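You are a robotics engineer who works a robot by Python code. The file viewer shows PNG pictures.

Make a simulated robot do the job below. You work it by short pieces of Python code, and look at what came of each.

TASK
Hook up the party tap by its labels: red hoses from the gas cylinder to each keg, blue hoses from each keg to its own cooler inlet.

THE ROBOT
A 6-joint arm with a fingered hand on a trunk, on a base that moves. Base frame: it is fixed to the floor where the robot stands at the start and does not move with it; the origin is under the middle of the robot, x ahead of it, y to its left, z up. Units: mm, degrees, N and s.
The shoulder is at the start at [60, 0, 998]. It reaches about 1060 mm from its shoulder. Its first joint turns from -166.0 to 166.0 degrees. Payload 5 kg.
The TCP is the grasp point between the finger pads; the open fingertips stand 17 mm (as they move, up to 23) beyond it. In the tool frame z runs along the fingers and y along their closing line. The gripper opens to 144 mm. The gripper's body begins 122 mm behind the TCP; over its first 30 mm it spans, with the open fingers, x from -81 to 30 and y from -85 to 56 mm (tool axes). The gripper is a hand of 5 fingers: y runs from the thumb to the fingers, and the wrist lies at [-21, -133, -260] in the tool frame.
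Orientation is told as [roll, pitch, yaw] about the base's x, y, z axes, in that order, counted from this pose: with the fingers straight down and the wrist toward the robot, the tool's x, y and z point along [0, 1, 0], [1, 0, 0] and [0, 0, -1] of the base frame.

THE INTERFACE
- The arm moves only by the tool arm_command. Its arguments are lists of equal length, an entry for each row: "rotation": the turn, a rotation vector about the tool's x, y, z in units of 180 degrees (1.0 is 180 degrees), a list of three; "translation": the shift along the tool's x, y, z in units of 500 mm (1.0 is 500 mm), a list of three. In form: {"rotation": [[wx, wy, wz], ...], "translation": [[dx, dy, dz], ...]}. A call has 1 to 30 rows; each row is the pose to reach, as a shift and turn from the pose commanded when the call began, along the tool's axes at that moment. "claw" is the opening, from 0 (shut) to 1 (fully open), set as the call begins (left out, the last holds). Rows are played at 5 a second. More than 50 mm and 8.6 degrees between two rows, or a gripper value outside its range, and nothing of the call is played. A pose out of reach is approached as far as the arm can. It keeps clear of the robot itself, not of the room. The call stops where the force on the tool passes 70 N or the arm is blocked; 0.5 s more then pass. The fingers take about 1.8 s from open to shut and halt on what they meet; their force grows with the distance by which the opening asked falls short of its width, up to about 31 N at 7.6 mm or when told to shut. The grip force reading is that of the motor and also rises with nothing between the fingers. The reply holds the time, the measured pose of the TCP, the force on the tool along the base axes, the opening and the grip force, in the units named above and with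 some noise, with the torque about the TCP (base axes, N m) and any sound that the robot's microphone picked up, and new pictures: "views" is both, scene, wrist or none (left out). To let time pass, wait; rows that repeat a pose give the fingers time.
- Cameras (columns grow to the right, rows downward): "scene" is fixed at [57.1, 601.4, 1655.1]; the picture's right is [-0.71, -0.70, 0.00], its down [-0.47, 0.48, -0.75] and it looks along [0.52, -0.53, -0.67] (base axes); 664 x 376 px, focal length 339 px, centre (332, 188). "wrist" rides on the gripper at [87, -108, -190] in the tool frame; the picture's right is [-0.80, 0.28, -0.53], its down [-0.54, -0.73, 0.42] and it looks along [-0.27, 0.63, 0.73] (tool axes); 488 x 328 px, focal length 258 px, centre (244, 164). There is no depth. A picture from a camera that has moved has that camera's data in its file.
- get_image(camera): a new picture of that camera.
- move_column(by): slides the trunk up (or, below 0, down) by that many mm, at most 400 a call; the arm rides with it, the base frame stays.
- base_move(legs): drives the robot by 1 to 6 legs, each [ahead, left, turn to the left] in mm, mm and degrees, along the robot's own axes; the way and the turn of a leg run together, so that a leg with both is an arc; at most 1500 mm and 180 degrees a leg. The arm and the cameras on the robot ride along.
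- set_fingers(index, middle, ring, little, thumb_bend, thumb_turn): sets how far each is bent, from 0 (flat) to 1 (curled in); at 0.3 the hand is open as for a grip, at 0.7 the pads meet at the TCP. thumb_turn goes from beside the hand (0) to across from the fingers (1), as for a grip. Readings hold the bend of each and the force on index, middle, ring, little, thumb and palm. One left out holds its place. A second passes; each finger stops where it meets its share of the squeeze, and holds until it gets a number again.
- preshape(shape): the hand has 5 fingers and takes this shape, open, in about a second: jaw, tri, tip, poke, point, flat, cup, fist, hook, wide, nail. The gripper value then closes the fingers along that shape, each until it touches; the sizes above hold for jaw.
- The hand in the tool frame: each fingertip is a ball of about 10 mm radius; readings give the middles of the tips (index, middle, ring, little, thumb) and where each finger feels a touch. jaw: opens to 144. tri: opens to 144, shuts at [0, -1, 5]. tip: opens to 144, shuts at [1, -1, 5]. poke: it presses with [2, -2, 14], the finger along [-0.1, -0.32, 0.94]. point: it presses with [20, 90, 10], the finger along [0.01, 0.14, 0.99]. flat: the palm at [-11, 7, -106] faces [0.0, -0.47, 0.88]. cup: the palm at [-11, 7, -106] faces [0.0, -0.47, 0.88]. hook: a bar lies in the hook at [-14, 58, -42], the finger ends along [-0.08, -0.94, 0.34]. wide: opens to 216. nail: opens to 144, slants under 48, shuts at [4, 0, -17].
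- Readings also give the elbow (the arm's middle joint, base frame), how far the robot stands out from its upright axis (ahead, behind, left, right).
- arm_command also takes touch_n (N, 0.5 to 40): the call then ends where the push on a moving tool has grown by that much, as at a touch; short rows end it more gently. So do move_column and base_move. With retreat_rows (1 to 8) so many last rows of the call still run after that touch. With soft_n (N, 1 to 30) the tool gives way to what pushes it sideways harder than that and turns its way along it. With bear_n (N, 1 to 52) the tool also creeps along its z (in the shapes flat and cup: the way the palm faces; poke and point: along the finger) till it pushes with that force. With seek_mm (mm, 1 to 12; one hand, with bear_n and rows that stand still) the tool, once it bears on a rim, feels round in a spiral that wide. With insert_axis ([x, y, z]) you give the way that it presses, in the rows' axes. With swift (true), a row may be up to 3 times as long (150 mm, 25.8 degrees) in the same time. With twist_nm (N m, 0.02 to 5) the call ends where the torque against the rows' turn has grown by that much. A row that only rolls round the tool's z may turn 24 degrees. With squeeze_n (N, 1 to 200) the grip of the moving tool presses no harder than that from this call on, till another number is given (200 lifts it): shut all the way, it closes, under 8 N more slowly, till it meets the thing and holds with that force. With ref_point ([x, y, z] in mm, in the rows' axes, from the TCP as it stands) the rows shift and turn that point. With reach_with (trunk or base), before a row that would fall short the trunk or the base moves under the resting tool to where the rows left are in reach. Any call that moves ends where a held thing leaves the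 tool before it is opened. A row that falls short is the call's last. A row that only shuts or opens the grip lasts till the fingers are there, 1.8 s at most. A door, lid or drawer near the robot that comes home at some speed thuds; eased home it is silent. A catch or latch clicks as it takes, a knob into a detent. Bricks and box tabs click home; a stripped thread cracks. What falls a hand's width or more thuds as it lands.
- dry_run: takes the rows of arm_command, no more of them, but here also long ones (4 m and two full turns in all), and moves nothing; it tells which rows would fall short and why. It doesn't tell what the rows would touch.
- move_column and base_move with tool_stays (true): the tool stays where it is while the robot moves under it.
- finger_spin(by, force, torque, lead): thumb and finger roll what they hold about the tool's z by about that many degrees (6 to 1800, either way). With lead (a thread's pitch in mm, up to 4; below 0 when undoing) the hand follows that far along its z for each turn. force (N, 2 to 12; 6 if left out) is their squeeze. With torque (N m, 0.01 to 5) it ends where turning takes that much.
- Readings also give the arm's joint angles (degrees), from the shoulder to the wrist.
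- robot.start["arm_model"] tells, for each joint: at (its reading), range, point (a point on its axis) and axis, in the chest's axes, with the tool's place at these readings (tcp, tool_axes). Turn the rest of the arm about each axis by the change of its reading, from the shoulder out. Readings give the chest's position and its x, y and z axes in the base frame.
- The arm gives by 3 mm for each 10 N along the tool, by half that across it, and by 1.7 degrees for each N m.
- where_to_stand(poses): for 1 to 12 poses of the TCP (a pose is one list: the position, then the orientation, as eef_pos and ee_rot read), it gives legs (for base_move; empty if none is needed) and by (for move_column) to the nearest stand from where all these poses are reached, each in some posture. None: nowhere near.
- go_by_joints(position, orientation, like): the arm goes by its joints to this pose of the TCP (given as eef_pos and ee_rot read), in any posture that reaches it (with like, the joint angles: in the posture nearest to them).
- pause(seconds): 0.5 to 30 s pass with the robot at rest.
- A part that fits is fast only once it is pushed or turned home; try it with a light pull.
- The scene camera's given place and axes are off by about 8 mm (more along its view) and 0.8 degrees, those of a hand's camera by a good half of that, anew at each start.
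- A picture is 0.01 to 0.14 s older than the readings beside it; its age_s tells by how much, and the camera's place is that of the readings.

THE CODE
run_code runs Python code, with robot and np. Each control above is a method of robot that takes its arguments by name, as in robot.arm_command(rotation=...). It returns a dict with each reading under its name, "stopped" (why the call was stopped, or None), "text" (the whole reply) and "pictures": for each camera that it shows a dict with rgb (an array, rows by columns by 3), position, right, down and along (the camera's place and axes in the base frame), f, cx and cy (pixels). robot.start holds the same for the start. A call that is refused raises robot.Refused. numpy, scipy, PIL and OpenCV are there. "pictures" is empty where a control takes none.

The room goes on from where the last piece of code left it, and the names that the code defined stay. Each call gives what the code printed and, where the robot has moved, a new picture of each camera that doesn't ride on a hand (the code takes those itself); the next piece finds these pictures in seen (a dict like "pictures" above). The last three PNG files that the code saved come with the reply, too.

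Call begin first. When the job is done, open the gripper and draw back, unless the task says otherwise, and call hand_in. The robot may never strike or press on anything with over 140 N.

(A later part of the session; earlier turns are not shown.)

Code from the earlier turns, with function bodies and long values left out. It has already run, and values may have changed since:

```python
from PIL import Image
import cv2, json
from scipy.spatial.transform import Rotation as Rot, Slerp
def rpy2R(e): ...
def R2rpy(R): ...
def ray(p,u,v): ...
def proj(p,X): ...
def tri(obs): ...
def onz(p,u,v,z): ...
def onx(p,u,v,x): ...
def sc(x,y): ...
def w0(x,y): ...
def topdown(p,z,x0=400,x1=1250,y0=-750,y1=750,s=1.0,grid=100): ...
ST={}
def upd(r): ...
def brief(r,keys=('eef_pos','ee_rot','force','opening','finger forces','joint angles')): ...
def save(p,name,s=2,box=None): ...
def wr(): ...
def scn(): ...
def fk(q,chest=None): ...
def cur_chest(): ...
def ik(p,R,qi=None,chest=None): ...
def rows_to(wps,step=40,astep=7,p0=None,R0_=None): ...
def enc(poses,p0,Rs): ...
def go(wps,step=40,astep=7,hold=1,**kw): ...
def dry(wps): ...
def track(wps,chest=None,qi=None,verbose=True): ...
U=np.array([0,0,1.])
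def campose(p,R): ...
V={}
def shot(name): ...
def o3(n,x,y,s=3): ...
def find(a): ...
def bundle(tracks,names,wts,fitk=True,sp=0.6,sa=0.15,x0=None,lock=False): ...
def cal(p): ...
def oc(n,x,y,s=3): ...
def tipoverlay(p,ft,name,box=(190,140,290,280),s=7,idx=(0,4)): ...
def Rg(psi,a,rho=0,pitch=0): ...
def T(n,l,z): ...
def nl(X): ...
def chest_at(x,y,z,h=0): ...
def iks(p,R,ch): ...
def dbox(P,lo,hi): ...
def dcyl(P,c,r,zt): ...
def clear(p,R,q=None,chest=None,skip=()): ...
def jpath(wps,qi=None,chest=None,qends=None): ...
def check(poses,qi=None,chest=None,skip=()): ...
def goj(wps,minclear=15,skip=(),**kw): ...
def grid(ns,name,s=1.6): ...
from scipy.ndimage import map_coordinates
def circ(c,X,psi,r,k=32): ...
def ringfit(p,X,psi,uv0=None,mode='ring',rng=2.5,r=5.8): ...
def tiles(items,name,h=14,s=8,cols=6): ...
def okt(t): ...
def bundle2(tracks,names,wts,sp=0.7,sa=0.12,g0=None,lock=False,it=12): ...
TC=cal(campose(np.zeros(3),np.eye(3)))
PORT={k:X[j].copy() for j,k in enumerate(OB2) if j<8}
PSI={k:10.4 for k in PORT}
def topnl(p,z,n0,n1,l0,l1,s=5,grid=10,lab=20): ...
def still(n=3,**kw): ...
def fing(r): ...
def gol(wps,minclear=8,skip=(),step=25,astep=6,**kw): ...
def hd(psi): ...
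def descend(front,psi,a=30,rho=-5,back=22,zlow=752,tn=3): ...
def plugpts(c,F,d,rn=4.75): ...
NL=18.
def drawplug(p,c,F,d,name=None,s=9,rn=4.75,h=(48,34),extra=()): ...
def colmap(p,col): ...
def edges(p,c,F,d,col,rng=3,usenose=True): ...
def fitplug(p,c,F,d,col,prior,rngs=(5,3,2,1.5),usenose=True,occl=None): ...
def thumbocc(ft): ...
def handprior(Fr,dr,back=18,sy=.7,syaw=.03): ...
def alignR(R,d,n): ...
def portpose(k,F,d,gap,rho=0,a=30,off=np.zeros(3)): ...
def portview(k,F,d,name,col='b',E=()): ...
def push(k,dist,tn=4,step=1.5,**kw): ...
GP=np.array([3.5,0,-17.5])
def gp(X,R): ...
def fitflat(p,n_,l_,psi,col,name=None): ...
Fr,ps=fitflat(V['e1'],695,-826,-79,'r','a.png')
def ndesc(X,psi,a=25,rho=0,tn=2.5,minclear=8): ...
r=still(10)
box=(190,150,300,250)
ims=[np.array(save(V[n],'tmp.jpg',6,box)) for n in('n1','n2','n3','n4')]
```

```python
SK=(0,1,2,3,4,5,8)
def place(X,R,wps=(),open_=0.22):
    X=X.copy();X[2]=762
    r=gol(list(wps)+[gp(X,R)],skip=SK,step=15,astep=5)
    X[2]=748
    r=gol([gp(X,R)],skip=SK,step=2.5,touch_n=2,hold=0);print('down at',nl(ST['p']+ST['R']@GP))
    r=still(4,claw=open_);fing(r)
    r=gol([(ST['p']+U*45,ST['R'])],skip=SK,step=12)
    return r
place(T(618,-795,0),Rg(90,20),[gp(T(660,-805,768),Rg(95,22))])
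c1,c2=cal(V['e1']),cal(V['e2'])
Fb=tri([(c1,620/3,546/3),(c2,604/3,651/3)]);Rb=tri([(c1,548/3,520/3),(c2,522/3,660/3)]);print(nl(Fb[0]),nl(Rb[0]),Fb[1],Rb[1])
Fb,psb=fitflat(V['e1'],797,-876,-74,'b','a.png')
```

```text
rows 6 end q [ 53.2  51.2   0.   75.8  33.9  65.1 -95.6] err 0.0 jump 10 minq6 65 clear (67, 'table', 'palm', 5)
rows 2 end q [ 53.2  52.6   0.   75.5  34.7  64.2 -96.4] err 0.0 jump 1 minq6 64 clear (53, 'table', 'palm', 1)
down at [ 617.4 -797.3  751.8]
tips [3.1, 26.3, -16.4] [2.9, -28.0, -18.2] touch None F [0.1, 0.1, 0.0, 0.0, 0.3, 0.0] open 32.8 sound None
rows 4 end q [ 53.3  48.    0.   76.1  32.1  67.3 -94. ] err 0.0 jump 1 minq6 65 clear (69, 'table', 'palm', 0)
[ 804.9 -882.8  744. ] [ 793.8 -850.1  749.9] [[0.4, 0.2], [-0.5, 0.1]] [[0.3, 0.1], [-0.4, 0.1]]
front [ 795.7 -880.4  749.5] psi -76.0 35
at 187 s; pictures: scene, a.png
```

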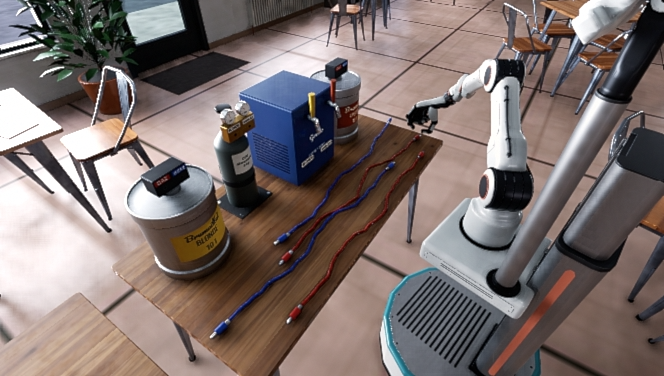

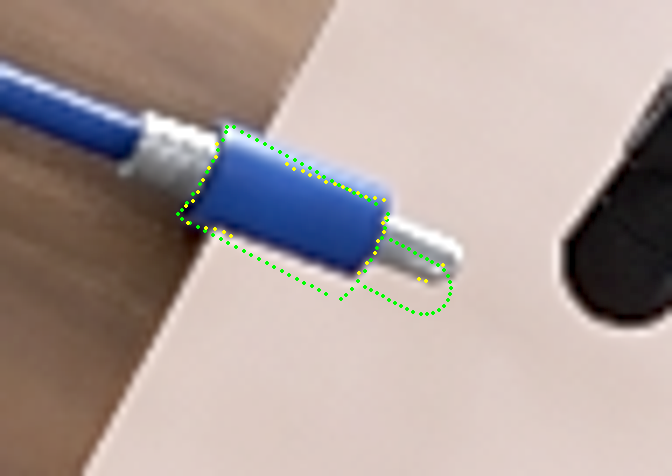

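```python
def sim(wps,ch,qi=None,joint=True):
    if qi is None:
        qi,e=iks(*wps[0],ch)
    poses=jpath(wps[1:],qi,ch)[0] if joint else rows_to(wps[1:],25,6,*wps[0])
    return check(poses,qi,ch,skip=SK)[2]
ch=chest_at(185,-380,998)
q=sim([gp(T(797,-866,790),Rg(111,0)),gp(T(797,-866,750),Rg(111,0)),gp(T(720,-830,770),Rg(120,0)),gp(T(720,-770,760),Rg(178,0))],ch,joint=False)
q=sim([gp(T(720,-770,800),Rg(178,0)),gp(T(700,-750,900),Rg(60,0)),gp(T(720,-790,800),Rg(-50,25)),gp(T(720,-790,750),Rg(-50,25)),gp(T(760,-680,1000),Rg(0,25)),gp(T(925,-658,1056),Rg(10,22))],ch,q)
```

```text
rows 16 end q [  32.1   63.7    0.    48.3   -3.1  108.  -161.2] err 0.0 jump 5 minq6 56 clear (72, 'table', 'thenar', 1)
rows 58 end q [ -0.3  34.5   0.   60.3 -58.2  73.9  78.1] err 0.0 jump 9 minq6 24 clear (36, 'kegR', 'wrist', 40)
at 187 s; pictures: none, as the robot has not moved
```

```python
r=gol([(T(620,-700,850),Rg(100,10))],skip=SK)
r=upd(robot.base_move(legs=[[24,-120,0]]));brief(r);print(r['chest position'])
r=goj([gp(T(775,-900,810),Rg(108,0))]);shot('e3')
topnl(cal(V['e3']),749.5,740,850,-920,-780,s=8).save('a.png')
```

```text
rows 5 end q [ 46.4  28.5   0.   95.4  31.2  60.4 -98.3] err 0.0 jump 5 minq6 60 clear (113, 'table', 'litMCP', 0)
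stopped: None | eef_pos=[757.6, -698.9, 849.8] ee_rot=[10.1, 0.1, 9.9] force=[0.5, -0.4, -0.3] opening=32.6 finger forces=[0.0, 0.0, 0.0, 0.1, 0.1, 0.1] joint angles=[46.2, 28.6, 0.0, 95.1, 30.9, 60.6, -97.8]
[185.1, -379.3, 1008.2]
rows 6 end q [ 38.3  55.5   0.   57.3  23.3  60.6 -93.4] err 0.0 jump 8 minq6 59 clear (58, 'table', 'idx', 4)
at 193 s; pictures: scene, a.png
```

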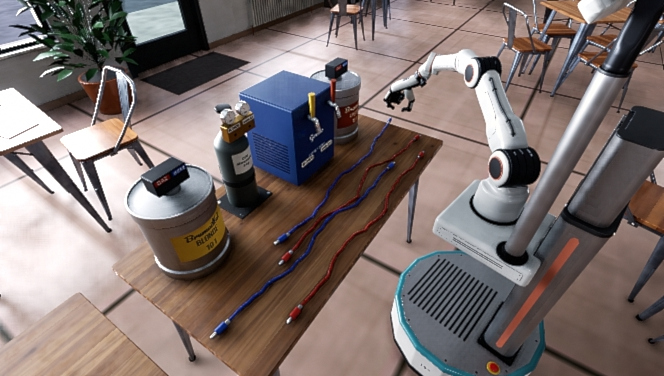

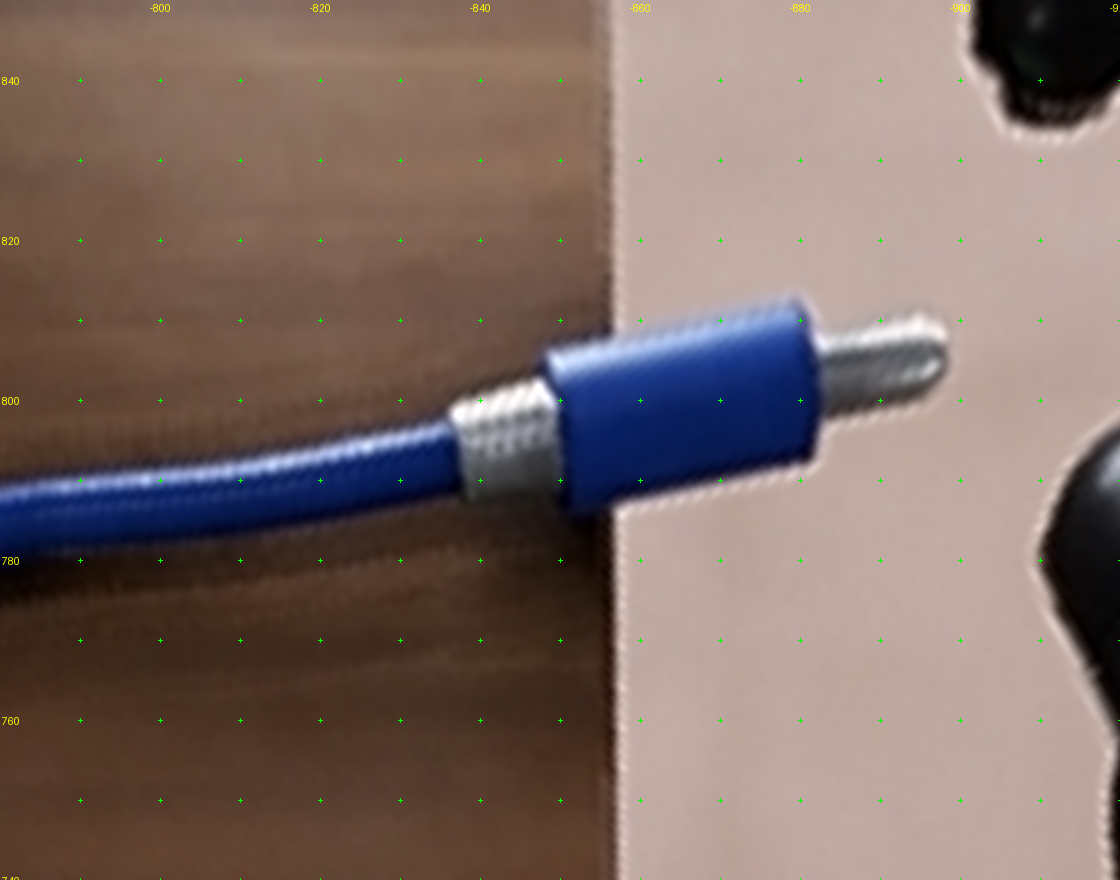

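```python
R=Rg(112,0)
r=gol([gp(T(799.3,-867,782),R)],skip=SK,hold=3)
r=gol([gp(T(799.3,-867,751),R)],skip=SK,step=3,touch_n=2.5,hold=1);fing(r);print(nl(ST['p']+ST['R']@GP))
r=still(8,claw=0,squeeze_n=30);fing(r)
assert min(r['finger forces'][0],r['finger forces'][4])>6
place(T(715,-775,0),Rg(178,0),[gp(T(797,-865,768),R),gp(T(700,-835,768),Rg(115,0))])
r=goj([gp(T(690,-760,900),Rg(60,0)),gp(T(695,-765,815),Rg(-35,25))]);shot('e4')
save(V['e4'],'a.png',2.5);topnl(cal(V['e4']),749.5,640,800,-870,-700,s=6).save('b.png')
```

```text
rows 2 end q [ 35.4  57.7   0.   57.4  25.1  59.2 -95.9] err 0.0 jump 2 minq6 59 clear (103, 'table', 'thenar', 1)
rows 4 end q [ 35.5  60.3   0.   57.1  27.   57.2 -97.3] err 0.0 jump 1 minq6 57 clear (73, 'table', 'idxMCP', 3)
tips [3.1, 26.3, -16.4] [2.9, -28.0, -18.2] touch None F [0.1, 0.0, 0.0, 0.0, 0.1, 0.1] open 32.6 sound None
[ 798.8 -867.   752.1]
tips [5.5, 12.8, -15.6] [2.9, -18.0, -17.8] touch [[4.4, 7.2, -13.4], None, None, None, [2.9, -9.9, -14.8]] F [23.0, 0.0, 0.0, 0.0, 23.1, 0.1] open 9.9 sound None
rows 22 end q [  32.9   64.2    0.    48.1   -3.3  107.9 -162. ] err 0.0 jump 4 minq6 54 clear (79, 'table', 'thenar', 20)
rows 2 end q [  32.9   65.4    0.    48.    -2.7  106.7 -161.9] err 0.0 jump 1 minq6 107 clear (65, 'table', 'thenar', 1)
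down at [ 714.5 -774.3  753.2]
tips [2.9, 25.9, -16.2] [3.1, -28.6, -18.1] touch None F [0.3, 0.0, 0.0, 0.1, 0.1, 0.0] open 32.9 sound None
rows 4 end q [  32.9   61.6    0.    47.8   -5.2  111.7 -162.3] err 0.0 jump 1 minq6 108 clear (81, 'table', 'thenar', 0)
rows 39 end q [  7.9  33.4   0.  100.4 -72.8  68.9 141.4] err 0.0 jump 10 minq6 22 clear (29, 'table', 'idx', 0)
at 219 s; pictures: scene, a.png, b.png
```

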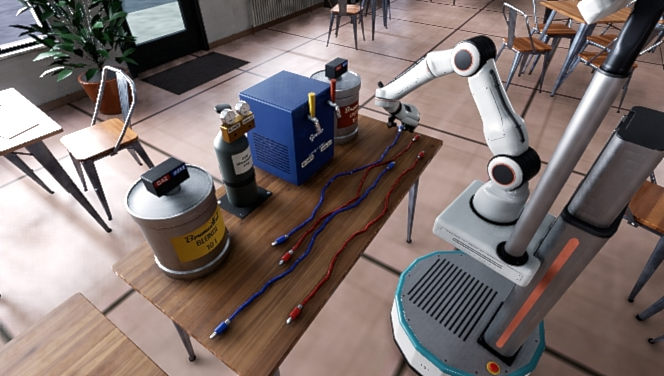

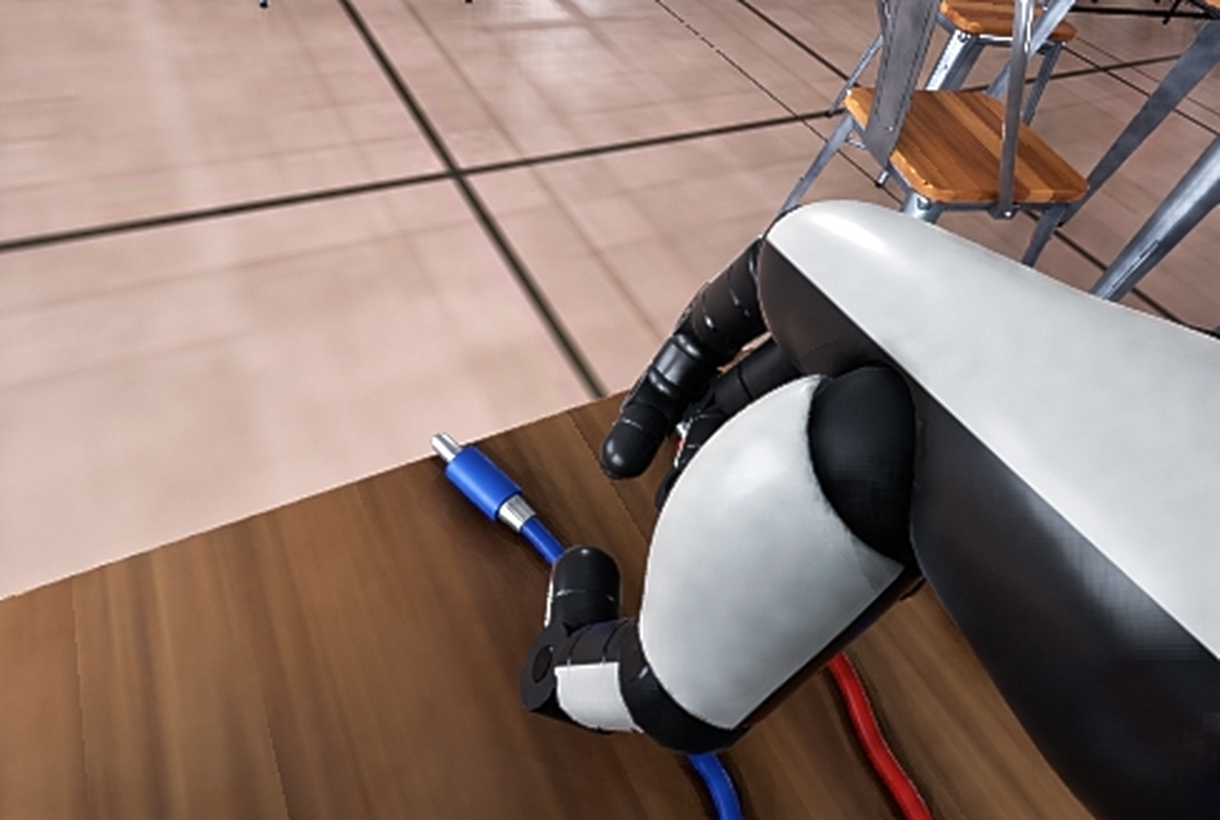

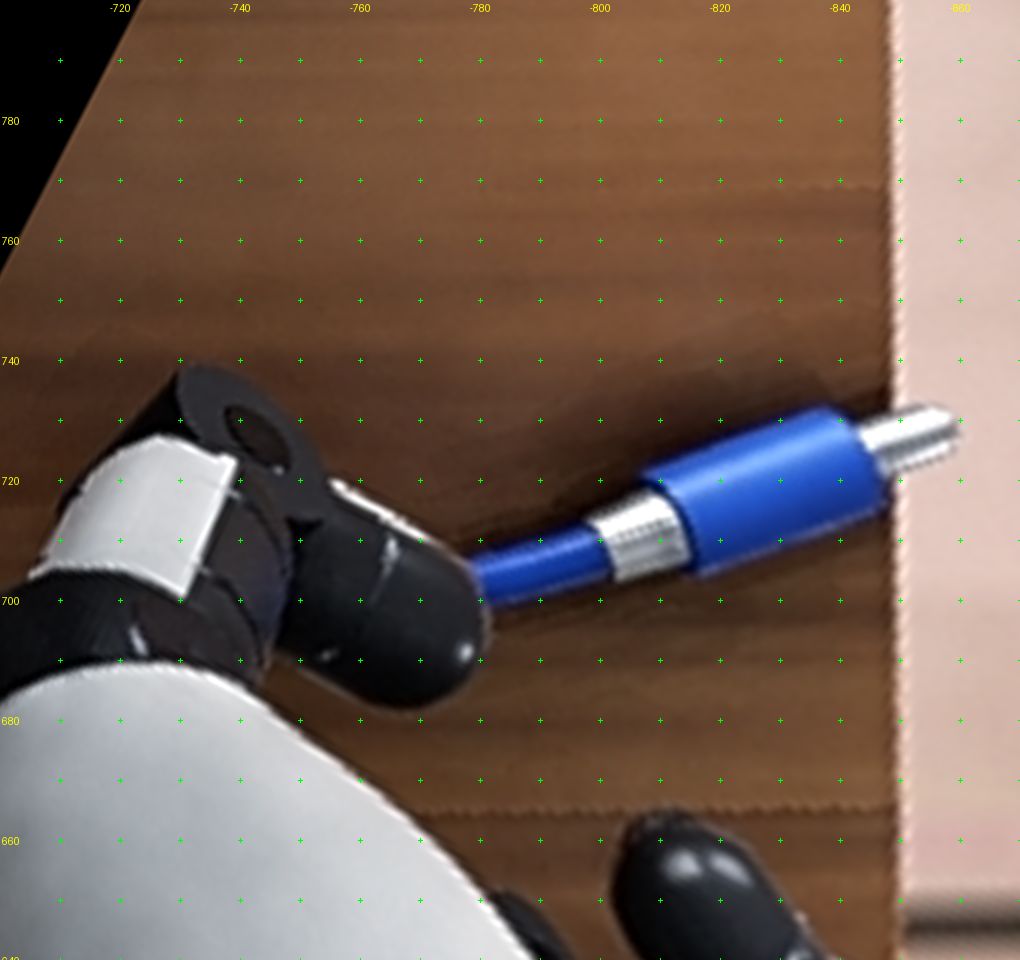

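```python
def edges(p,c,F,d,col,rng=3,usenose=True):
    rn=4.75 if col=='b' else 4.0;img=p['rgb'].astype(float)
    ts=np.arange(-rng-1.5,rng+1.51,.25);res=[]
    for i,(a,nv,part) in enumerate(plugpts(c,F,d,rn)):
        body=part in('side','front','rear')
        if not body and not usenose: continue
        P=a+ts[:,None]*nv;co=[P[:,1]-.5,P[:,0]-.5]
        A=np.array([map_coordinates(img[...,j],co,order=1) for j in range(3)]).T
        g_=np.linalg.norm(A[:-6]-A[6:],axis=1)
        if body:
            B=A+12;ch=np.log(B[:,2]/(.5*(B[:,0]+B[:,1]))) if col=='b' else np.log(B[:,0]/(.5*(B[:,1]+B[:,2])))
            g_=g_*(ch[:-6]-ch[6:]>.12)*(ch[:-6]>(.1 if col=='b' else .35))
        tt=ts[3:-3];k=(g_*np.exp(-.5*(tt/(1.3*rng))**2)).argmax()
        if g_[k]<(14 if body else 30) or k in(0,len(g_)-1): continue
        lo,hi=max(k-1,0),min(k+7,len(ts)-1);e=A[hi]-A[lo];f=(A[lo:hi+1]-A[lo])@e/(e@e+1e-9);j=max(np.argmax(f>.5),1)
        t=ts[lo+j-1]+.25*(.5-f[j-1])/(f[j]-f[j-1]+1e-9)
        res.append((i,a+t*nv,nv,min(1,g_[k]/50)*(1. if part=='side' else .7)))
    return res
def fitflat(p,n_,l_,psi,col,name=None,occl=None):
    c=cal(p);F,d,E=fitplug(p,c,T(n_,l_,749.5),hd(psi),col,lambda F,d:[(F[2]-749.5)/.05,d[2]/.002],rngs=(4,2.5,1.5,1.5),occl=occl)
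    if name: drawplug(p,c,F,d,name,rn=4.75 if col=='b' else 4,extra=E,s=7)
    psi=np.degrees(np.arctan2(d[1],d[0]));print('front',nl(F),'psi %.1f'%psi,len(E));return F,psi
Fb,psb=fitflat(V['e4'],723,-842,-60,'b','a.png')
for a,rho in ((25,0),(20,0),(20,-4),(15,0)):
    print(a,rho);check(rows_to([gp(Fb-20*hd(psb)+U*30,Rg(psb,a,rho)),gp(Fb-20*hd(psb),Rg(psb,a,rho))],20,5),skip=SK)
```

```text
front [ 723.1 -840.5  749.5] psi -59.9 91
25 0
rows 8 end q [ 11.5  56.4   0.   70.  -68.9  90.2 139.4] err 0.0 jump 6 minq6 72 clear (12, 'kegR', 'wrist', 5)
20 0
rows 8 end q [ 12.7  57.5   0.   66.2 -66.4  93.6 131.7] err 0.0 jump 7 minq6 72 clear (9, 'kegR', 'wrist', 5)
20 -4
rows 8 end q [ 13.6  54.8   0.   69.9 -62.5  87.7 134.7] err 0.0 jump 6 minq6 71 clear (24, 'kegR', 'wrist', 5)
15 0
rows 8 end q [ 13.9  59.2   0.   61.8 -64.7  97.8 123.7] err 0.0 jump 8 minq6 73 clear (8, 'kegR', 'wrist', 5)
at 219 s; pictures: a.png
```

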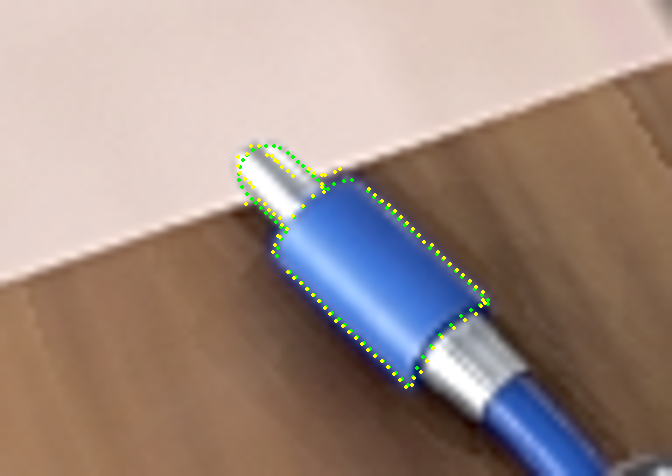

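```python
def ndesc(X,psi,a=25,rho=0,tn=2.5,minclear=8):
    R=Rg(psi,a,rho);X=X.copy();X[2]=778
    r=gol([gp(X,R)],skip=SK,hold=2,minclear=minclear,step=12,astep=4,touch_n=8)
    assert not r['stopped'],r['stopped']
    X[2]=746
    r=gol([gp(X,R)],skip=SK,step=2.5,touch_n=tn,hold=0,minclear=minclear);fing(r);print('at',nl(ST['p']+ST['R']@GP),'want',nl(X),r['stopped'])
    return r
def grab(Fw,psi,col,sq=30):
    r=still(8,claw=0,squeeze_n=sq);fing(r);p=shot('gr')
    ft=r['fingertips'];up=ST['R'].T@U
    F=ST['R'].T@(Fw-ST['p']);d=ST['R'].T@hd(psi);print('expected',F,d*100)
    return F,d
r=ndesc(Fb-18*hd(psb),psb,a=22,rho=-1.5)
F0,d0=grab(Fb,psb,'b')
r=gol([(ST['p']+U*25,ST['R'])],skip=SK,step=6);fing(r);shot('gl')
Image.fromarray(np.hstack([drawplug(V[n],TC,F0,d0,s=7) for n in('gr','gl')])).save('a.png')
```

```text
rows 7 end q [ 12.7  53.6   0.   69.1 -66.5  92.3 133.3] err 0.0 jump 5 minq6 71 clear (15, 'kegR', 'wrist', 6)
rows 4 end q [ 12.6  56.5   0.   68.8 -65.9  89.8 136.1] err 0.0 jump 1 minq6 90 clear (14, 'kegR', 'wrist', 0)
tips [2.9, 25.9, -16.2] [2.7, -26.1, -18.0] touch [[-3.6, 19.6, -6.8], None, None, None, None] F [1.3, 0.1, 0.1, 0.0, 0.1, 0.1] open 31.5 sound None
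at [ 717.9 -821.5  752.9] want [ 716.9 -823.6  746. ] stopped in row 13: the force on the tool changed by as much as was asked; the commanded pose now lies on the row's line, as far along as the tool got
tips [5.8, 13.4, -15.9] [2.7, -17.9, -19.3] touch [[2.4, 7.9, -13.9], None, None, None, [1.8, -10.7, -15.0]] F [22.9, 0.0, 0.0, 0.0, 23.4, 0.0] open 10.0 sound None
expected [20.6  1.5 -7.3] [92.7  0.2 37.6]
rows 3 end q [ 12.4  53.4   0.   69.5 -66.4  92.  133.8] err 0.0 jump 1 minq6 91 clear (15, 'kegR', 'wrist', 0)
tips [5.8, 13.4, -15.9] [2.7, -17.9, -19.3] touch [[2.8, 6.9, -13.5], None, None, None, [1.3, -9.1, -15.9]] F [22.9, 0.0, 0.0, 0.1, 23.4, 0.0] open 10.0 sound None
at 230 s; pictures: scene, a.png
```

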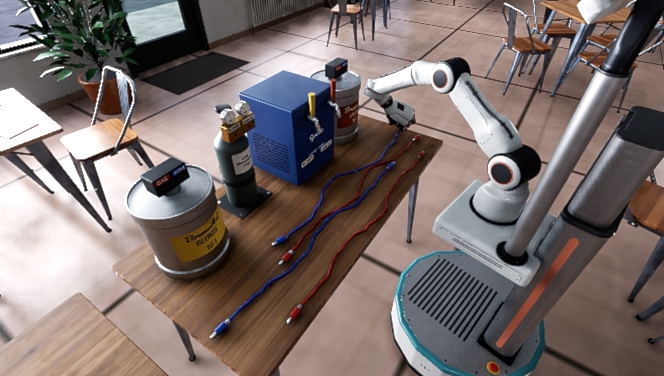

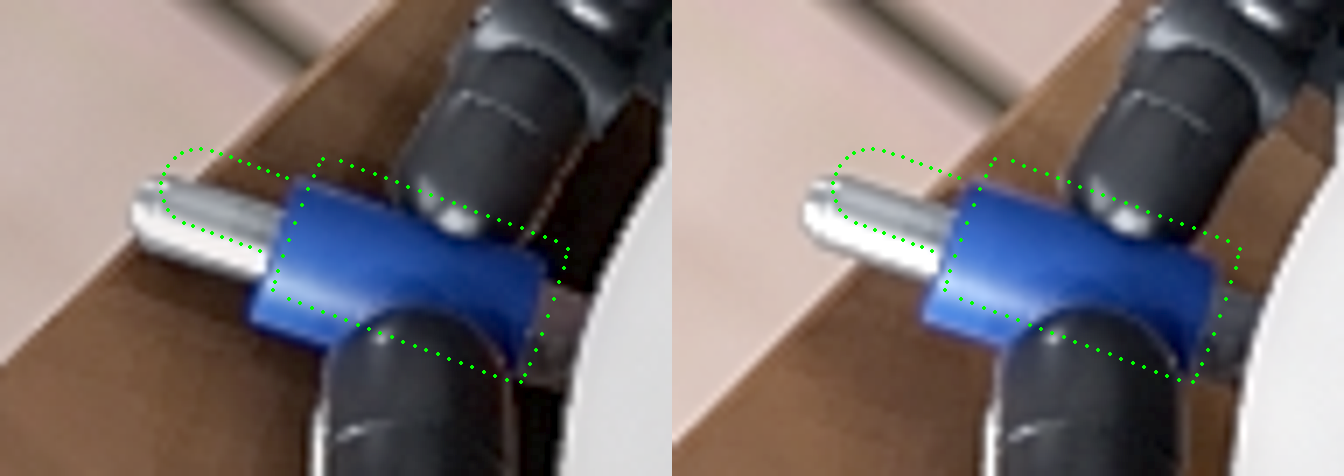

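```python
def noccl(ft):
    t=proj(TC,np.array(ft[4]));i=proj(TC,np.array(ft[0]))
    return lambda q:(abs(q[0]-t[0])<16 and q[1]>t[1]-15) or (np.linalg.norm(q-i)<12.5) or q[0]>262+ (200-q[1])*.3
def handfit(p,F,d,col,ymid,dref=None,sy=.6,syaw=.03,name=None,rngs=(5,3,2,1.5),usenose=True,extra=None):
    dref=d if dref is None else dref
    pr=lambda F_,d_:[((F_-19*d_)[1]-ymid)/sy,(d_[1]-dref[1])/syaw]+(extra(F_,d_) if extra else [])
    F,d,E=fitplug(p,TC,F,d,col,pr,occl=noccl(ST['r']['fingertips']),rngs=rngs,usenose=usenose)
    g_=F-19*d
    print('F',F,'d',d*100,'tilt %.1f yaw %.1f'%(np.degrees(np.arctan2(d[2],d[0])),np.degrees(np.arcsin(d[1]))),'at grip',g_,'tip',F+NL*d,len(E))
    if name: drawplug(p,TC,F,d,name,rn=4.75 if col=='b' else 4,extra=E,s=8)
    return F,d
pg=V['gr'];upg=pg['tR'].T@U;hg=749.5-pg['tp'][2]
Fg,dg=handfit(pg,F0+[2,-3,2],d0,'b',-1.5,sy=10,syaw=1,extra=lambda F,d:[(F@upg-hg)/.1,(d@upg)/.003],name='a.png')
Fg2,dg2=handfit(pg,F0+[2,-3,2],d0,'b',-1.5,sy=.6,syaw=.1)
wps=[gp(T(715,-800,850),Rg(-50,22)),gp(T(730,-700,960),Rg(-10,22)),gp(T(780,-660,1075),Rg(10.4,22)),gp(T(870,-658,1060),Rg(10.4,22))]
r=gol(wps,skip=SK,step=20,astep=4,hold=3);brief(r);fing(r);shot('i1')
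F1,d1=handfit(V['i1'],Fg,dg,'b',(Fg-19*dg)[1],name='b.png',usenose=False)
```

```text
F [22.1 -2.6 -6.6] d [92.5 -3.6 37.7] tilt 22.2 yaw -2.1 at grip [  4.5  -1.9 -13.8] tip [38.8 -3.2  0.2] 56
F [21.7 -2.  -5.8] d [91.8 -2.4 39.6] tilt 23.3 yaw -1.4 at grip [  4.3  -1.6 -13.3] tip [38.3 -2.5  1.3] 56
rows 26 end q [  1.   24.1   0.   76.8 -57.6  66.9  83.4] err 0.0 jump 4 minq6 63 clear (19, 'kegR', 'wrist', 0)
stopped: None | eef_pos=[974.8, -496.8, 1041.7] ee_rot=[22.2, 0.0, -79.9] force=[-0.3, 0.2, -0.3] opening=9.8 finger forces=[22.7, 0.0, 0.0, 0.1, 23.2, 0.1] joint angles=[1.0, 23.9, 0.0, 77.1, -57.6, 66.8, 83.8]
tips [5.8, 13.4, -15.9] [2.7, -17.9, -19.3] touch [[3.0, 6.7, -14.2], None, None, None, [2.2, -9.3, -15.1]] F [22.7, 0.0, 0.0, 0.1, 23.2, 0.1] open 9.8 sound None
F [21.6 -1.9 -5.3] d [93.1 -3.2 36.3] tilt 21.3 yaw -1.8 at grip [  3.9  -1.2 -12.2] tip [38.4 -2.4  1.2] 28
at 236 s; pictures: scene, a.png, b.png
```

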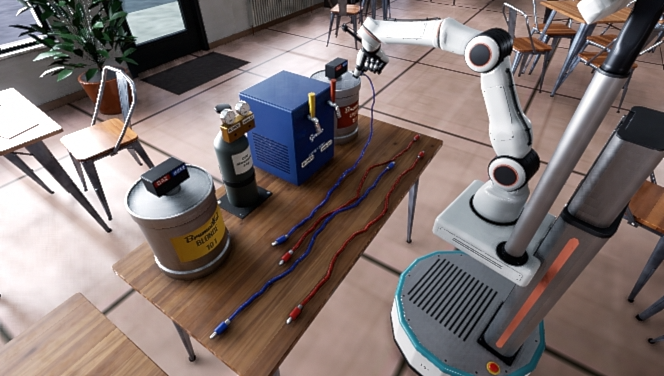

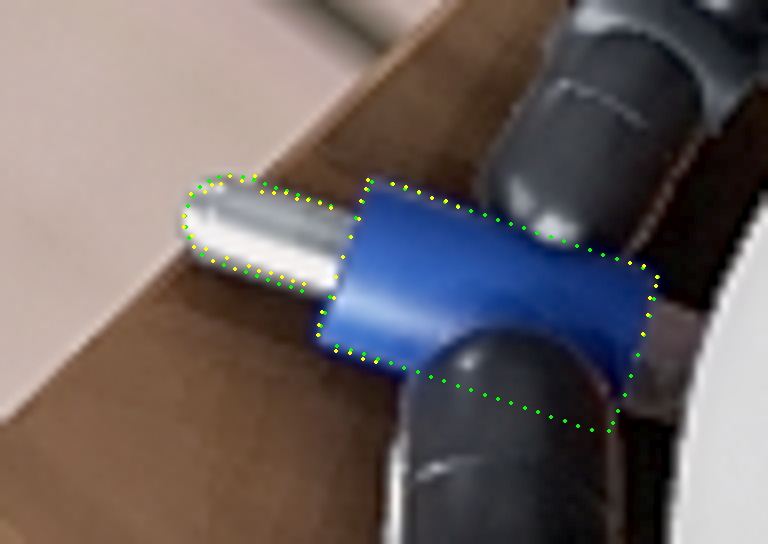

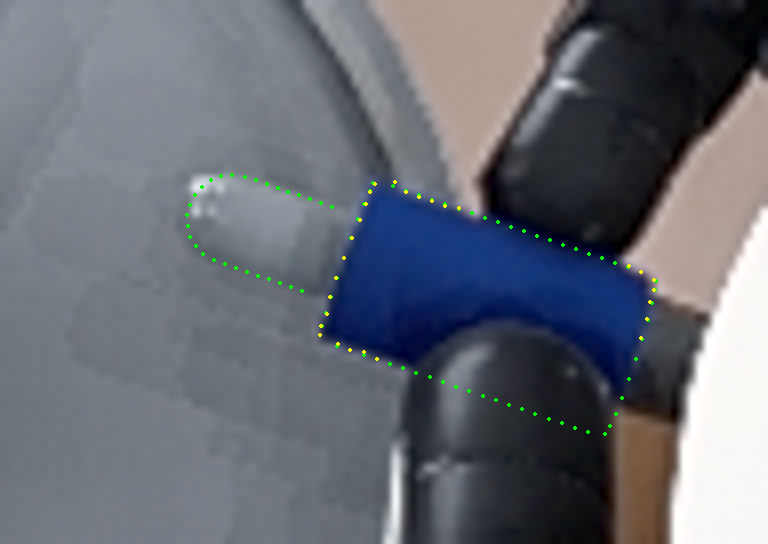

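```python
F1=(Fg+F1)/2;d1=(dg+d1);d1/=np.linalg.norm(d1)
def meanpose(n=3):
    P=[];Q=[]
    for i in range(n):
        r=still(1);P.append(ST['p']);Q.append(ST['R'])
    ST['p']=np.mean(P,0);ST['R']=Rot.from_matrix(Q).mean().as_matrix()
def rel(k,F,d):
    n=hd(PSI[k]);e=ST['p']+ST['R']@(F+NL*d)-PORT[k];return np.array([e@n,e@np.cross(U,n),e[2]])
tgt=portpose('kRB',F1,d1,5)
r=gol([tgt],skip=SK,step=10,astep=3,hold=3)
for i in range(4): r=still(1);print(rel('kRB',F1,d1))
p,uv=portview('kRB',F1,d1,'a.png')
```

```text
rows 4 end q [  0.1  30.9   0.   66.7 -59.1  72.4  81.4] err 0.0 jump 3 minq6 68 clear (61, 'cplR', 'idxMCP', 3)
[-5.2 -1.2 -0. ]
[-5.2 -1.2 -0. ]
[-5.1 -1.1  0.1]
[-5.1 -1.1 -0. ]
ring seen [193.5 189.6] pred [194.2 190.4] score 0.06
tip rel port (n,left,up) [-5.1 -1.1 -0. ] axis err deg (left,up) [-0.1  0.1]
at 239 s; pictures: scene, a.png
```

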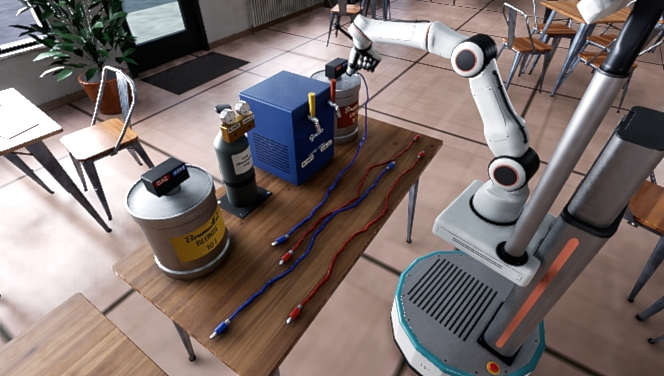

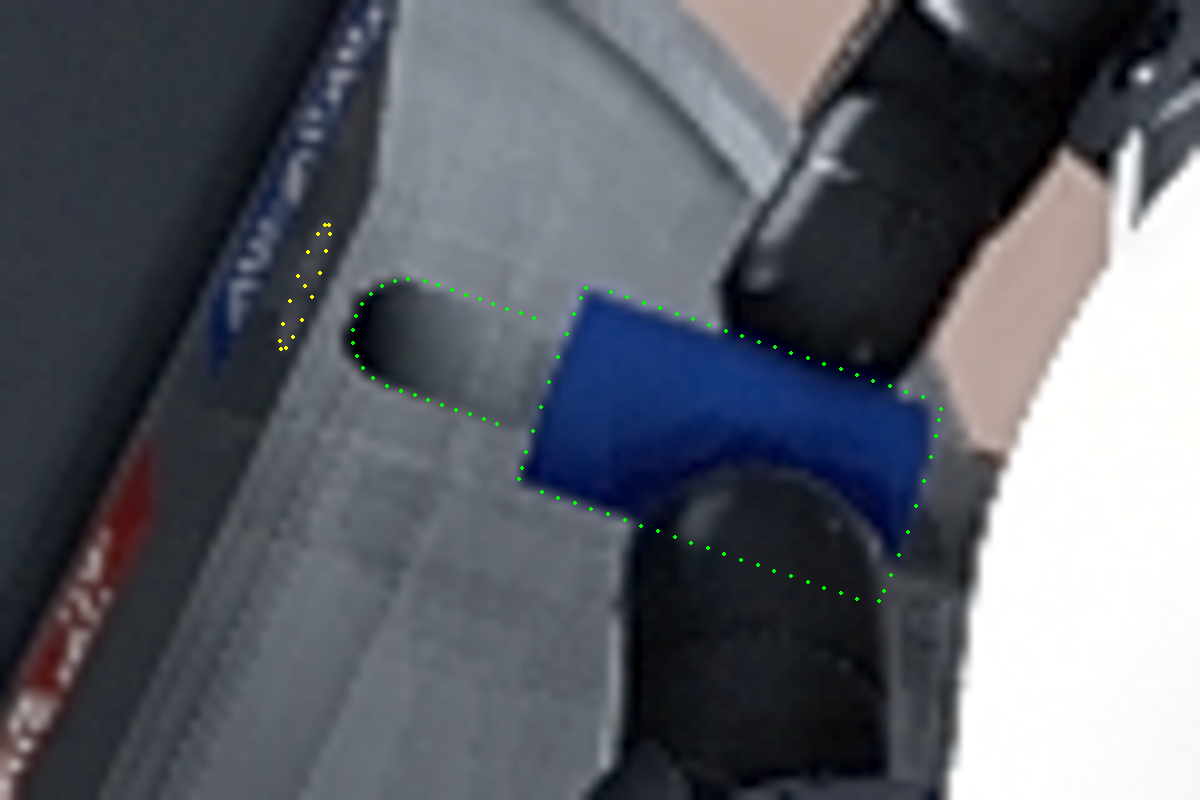

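```python
def enh(p,uv,name,h=25,s=16,lo=None,hi=None):
    x0,y0=int(uv[0])-h,int(uv[1])-h
    a=cv2.resize(p['rgb'][y0:y0+2*h,x0:x0+2*h].astype('f4'),None,fx=s,fy=s,interpolation=cv2.INTER_CUBIC)
    m=np.median(p['rgb'][int(uv[1])-2:int(uv[1])+3,int(uv[0])-2:int(uv[0])+3])
    Image.fromarray(np.clip((a-m)*6+110,0,255).astype('u1')).save(name)
enh(p,uv,'b.png')
def stepin(k,F,d,depths,flim=4,lat=np.zeros(2),R=None):
    """move the tip to these depths, relative to the commanded pose; log forces"""
    n=hd(PSI[k]);s=np.cross(U,n)
    for dz in depths:
        v=ST['R'].T@(dz*n+lat[0]*s+lat[1]*U);lat=np.zeros(2)
        m=max(1,int(np.ceil(abs(dz)/1.0)))
        r=upd(robot.arm_command(rotation=[[0,0,0]]*(m+3),translation=[(v*min(i+1,m)/m/500).tolist() for i in range(m+3)]))
        f=np.array(r.get('mean force',r['force']))
        snd=[ln for ln in r['text'].split('\n') if 'sound' in ln or 'click' in ln or 'heard' in ln]
        print('tip',rel(k,F,d),'F',np.array([f@n,f@s,f[2]]),'open',r['opening'],'ff',r['finger forces'][0],r['finger forces'][4],r['fingertips'][0],r['fingertips'][4],r['stopped'],snd)
        if -f@n>flim or r['stopped'] or snd: break
    return r
r=stepin('kRB',F1,d1,[3,2,2,2,2,2],flim=2.5,lat=np.array([.7,0]))
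p,uv=portview('kRB',F1,d1,'a.png')
```

```text
tip [-1.9 -0.6  1.2] F [ 0.1 -0.2 -0.3] open 9.6 ff 22.5 22.8 [5.8, 13.4, -15.9] [2.7, -17.9, -19.3] None []
tip [-0.5  0.5  0.3] F [-0.1  0.2 -0.3] open 9.6 ff 22.5 22.7 [5.8, 13.4, -15.9] [2.7, -17.9, -19.3] None []
tip [ 2.5  0.6 -0.5] F [-0.1  0.2 -0.1] open 9.5 ff 22.6 22.4 [5.1, 13.0, -17.1] [2.7, -17.9, -19.3] None []
tip [ 3.3  0.8 -0.1] F [-1.5 -1.4 -0.8] open 9.5 ff 23.8 21.8 [4.4, 12.5, -16.4] [2.7, -17.9, -19.3] None []
tip [ 6.   2.2 -0. ] F [-2.7 -1.8 -0.8] open 9.5 ff 23.9 21.7 [4.4, 12.5, -16.4] [3.4, -16.9, -18.6] None []
ring seen [204.5 193.8] pred [203.4 192.6] score 0.22
tip rel port (n,left,up) [ 6.   2.2 -0. ] axis err deg (left,up) [-0.2  0.1]
at 245 s; pictures: scene, b.png, a.png
```

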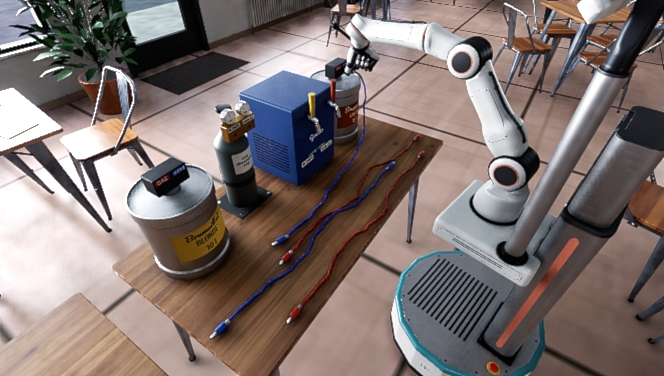

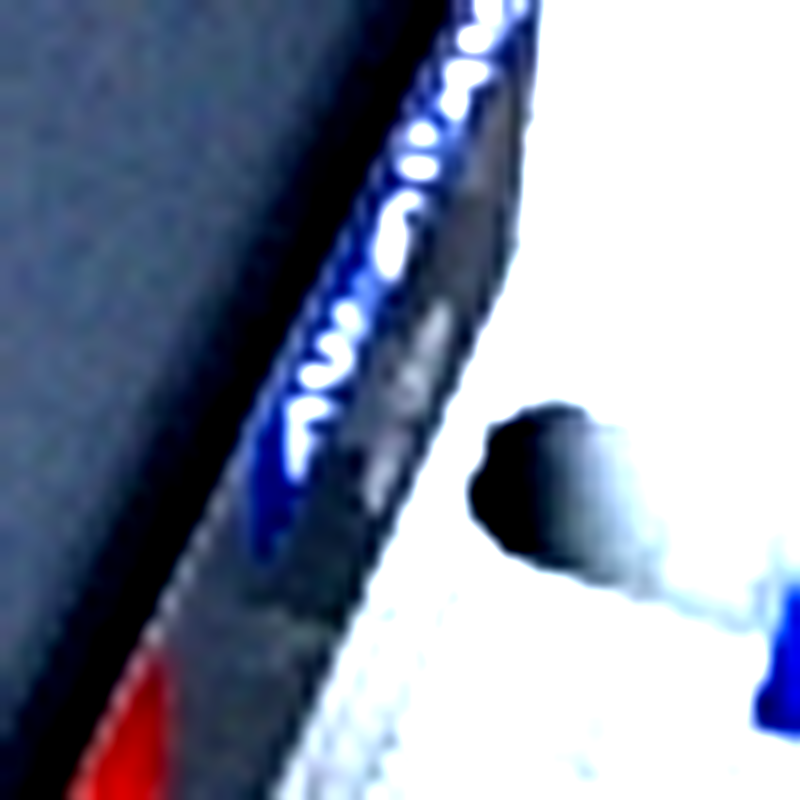

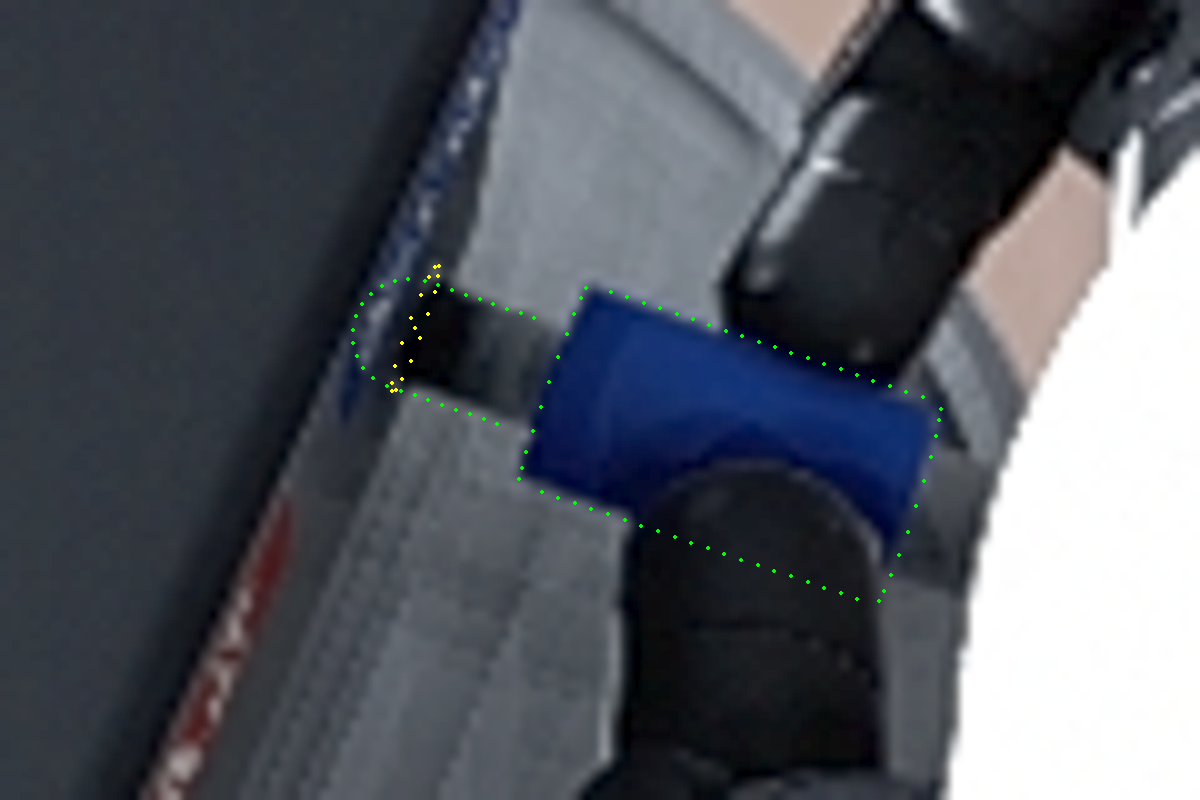

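```python
def insert(k,F,d,nsteps=10,dz=2,flim=12,lat=None,gain=.35,maxdepth=24):
    n=hd(PSI[k]);s=np.cross(U,n);lat=np.zeros(2) if lat is None else np.array(lat,float)
    for i in range(nsteps):
        v=ST['R'].T@(dz*n+lat[0]*s+lat[1]*U);m=max(1,int(np.ceil(abs(dz))))
        r=upd(robot.arm_command(rotation=[[0,0,0]]*(m+3),translation=[(v*min(i+1,m)/m/500).tolist() for i in range(m+3)]))
        f=np.array(r.get('mean force',r['force']));fl=np.array([f@s,f[2]+.2])
        lat=np.clip(gain*np.sign(fl)*np.maximum(np.abs(fl)-.3,0),-.8,.8)
        snd=[ln for ln in r['text'].split('\n') if 'sound' in ln or 'click' in ln or 'heard' in ln]
        e=rel(k,F,d)
        print('tip',e,'F',np.array([f@n,f@s,f[2]]),'open',r['opening'],'ff',r['finger forces'][0],r['finger forces'][4],r['fingertips'][0],r['fingertips'][4],r['stopped'] or '',snd or '')
        if -f@n>flim or r['stopped'] or snd or e[0]>maxdepth: break
    return r
r=insert('kRB',F1,d1,8,flim=9,lat=[-1,-.3])
p,uv=portview('kRB',F1,d1,'a.png')
```

```text
tip [ 6.1 -0.2 -0.8] F [-5.6 -1.5 -1.1] open 9.5 ff 23.3 22.1 [4.4, 12.5, -16.4] [2.5, -17.1, -18.9]  
tip [ 9.7 -1.1 -0.5] F [-3.9 -1.  -0.4] open 9.5 ff 23.4 22.4 [4.4, 12.5, -16.4] [2.5, -17.1, -18.9]  
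tip [11.3 -0.8 -0.5] F [-4.1 -0.5 -0.7] open 9.1 ff 23.6 22.4 [4.4, 12.5, -16.4] [2.5, -17.1, -18.9]  
tip [12.9 -0.8  0.3] F [-7.1 -0.3 -0.4] open 9.1 ff 23.6 22.9 [4.4, 12.5, -16.4] [2.5, -17.1, -18.9]  
tip [14.7 -0.9 -0.5] F [-10.1  -0.6  -0.6] open 9.1 ff 23.8 23.1 [4.4, 12.5, -16.4] [2.0, -17.2, -18.7]  
ring seen [214.1 198.8] pred [212.8 200.1] score 0.21
tip rel port (n,left,up) [14.7 -0.9 -0.5] axis err deg (left,up) [-0.2  0.1]
at 250 s; pictures: scene, a.png
```

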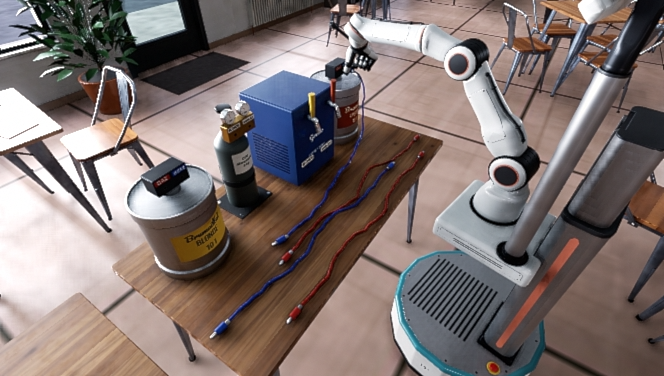

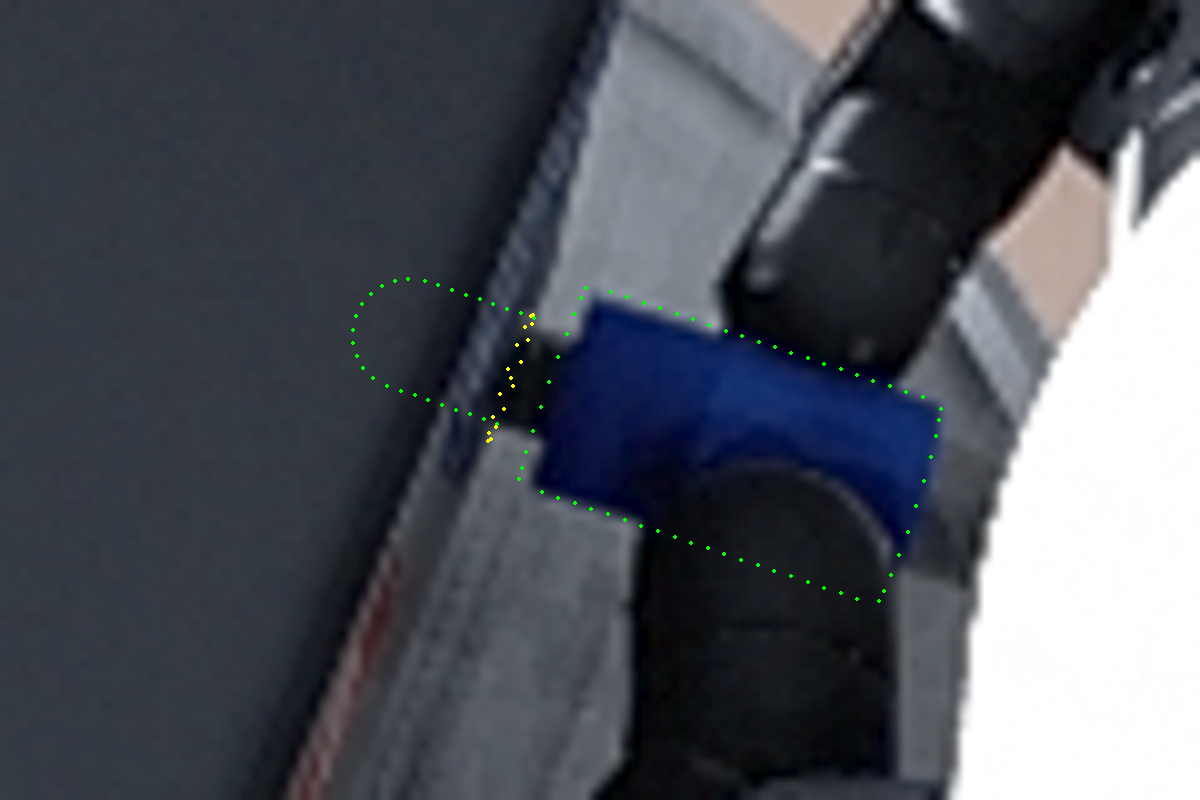

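```python
r=insert('kRB',F1,d1,7,dz=1.5,flim=21,lat=[-.2,-.1])
print(r['text'])
p,uv=portview('kRB',F1,d1,'a.png')
```

```text
tip [15.5 -0.7  0. ] F [-12.7  -0.6  -0.9] open 9.1 ff 23.9 23.2 [4.4, 12.5, -16.4] [2.0, -17.2, -18.7]  
tip [16.  -0.9  0.1] F [-14.6   0.1  -0.6] open 9.5 ff 23.3 23.9 [4.4, 12.5, -16.4] [2.0, -17.2, -18.7]  
tip [17.6 -1.7  1.3] F [-12.6  -0.1   0.1] open 9.5 ff 22.9 24.0 [5.7, 12.9, -15.9] [2.0, -17.2, -18.7]  ['heard: snap']
clock: 253.9
eef_pos: [1028.7, -490.4, 1043.6]
ee_rot: [21.7, 0.0, -81.4]
force: [-12.3, -2.1, 0.8]
mean force: [-12.42, -2.36, 0.07]
ft_torque: [0.06, -0.14, -0.09]
opening: 9.5
gripper_force: 30.0
shape: nail
bend: [0.74, 1.0, 1.0, 1.0, 0.51, 1.0]
finger forces: [22.9, 0.1, 0.1, 0.0, 24.0, 0.1]
fingertips: [[5.7, 12.9, -15.9], [-11.7, -3.5, -82.8], [-36.5, -6.5, -92.9], [-51.8, -8.5, -99.9], [2.0, -17.2, -18.7]]
touch: [[3.1, 7.3, -14.0], -, -, -, [1.9, -10.3, -14.8]]
joint angles: [-0.2, 35.5, 0.0, 59.4, -59.2, 75.3, 78.8]
elbow: [483.4, -377.2, 1271.4]
joints allow a turn about the tool's z of: [20.0, -50.0]
trunk travel left (down, up): [-417.0, 173.0]
robot x, y, heading: [187.8, -377.2, 0.1]
stands out: [861.0, 319.0, 319.0, 319.0]
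chest position: [185.2, -377.2, 1007.1]
chest axes: [[1.0, 0.0015, -0.0006], [-0.0015, 1.0, -0.0001], [0.0006, 0.0001, 1.0]]
heard: snap
ring seen [218.3 200.3] pred [217.3 200.5] score 0.17
tip rel port (n,left,up) [17.6 -1.7  1.3] axis err deg (left,up) [ 0.1 -0. ]
at 254 s; pictures: scene, a.png
```

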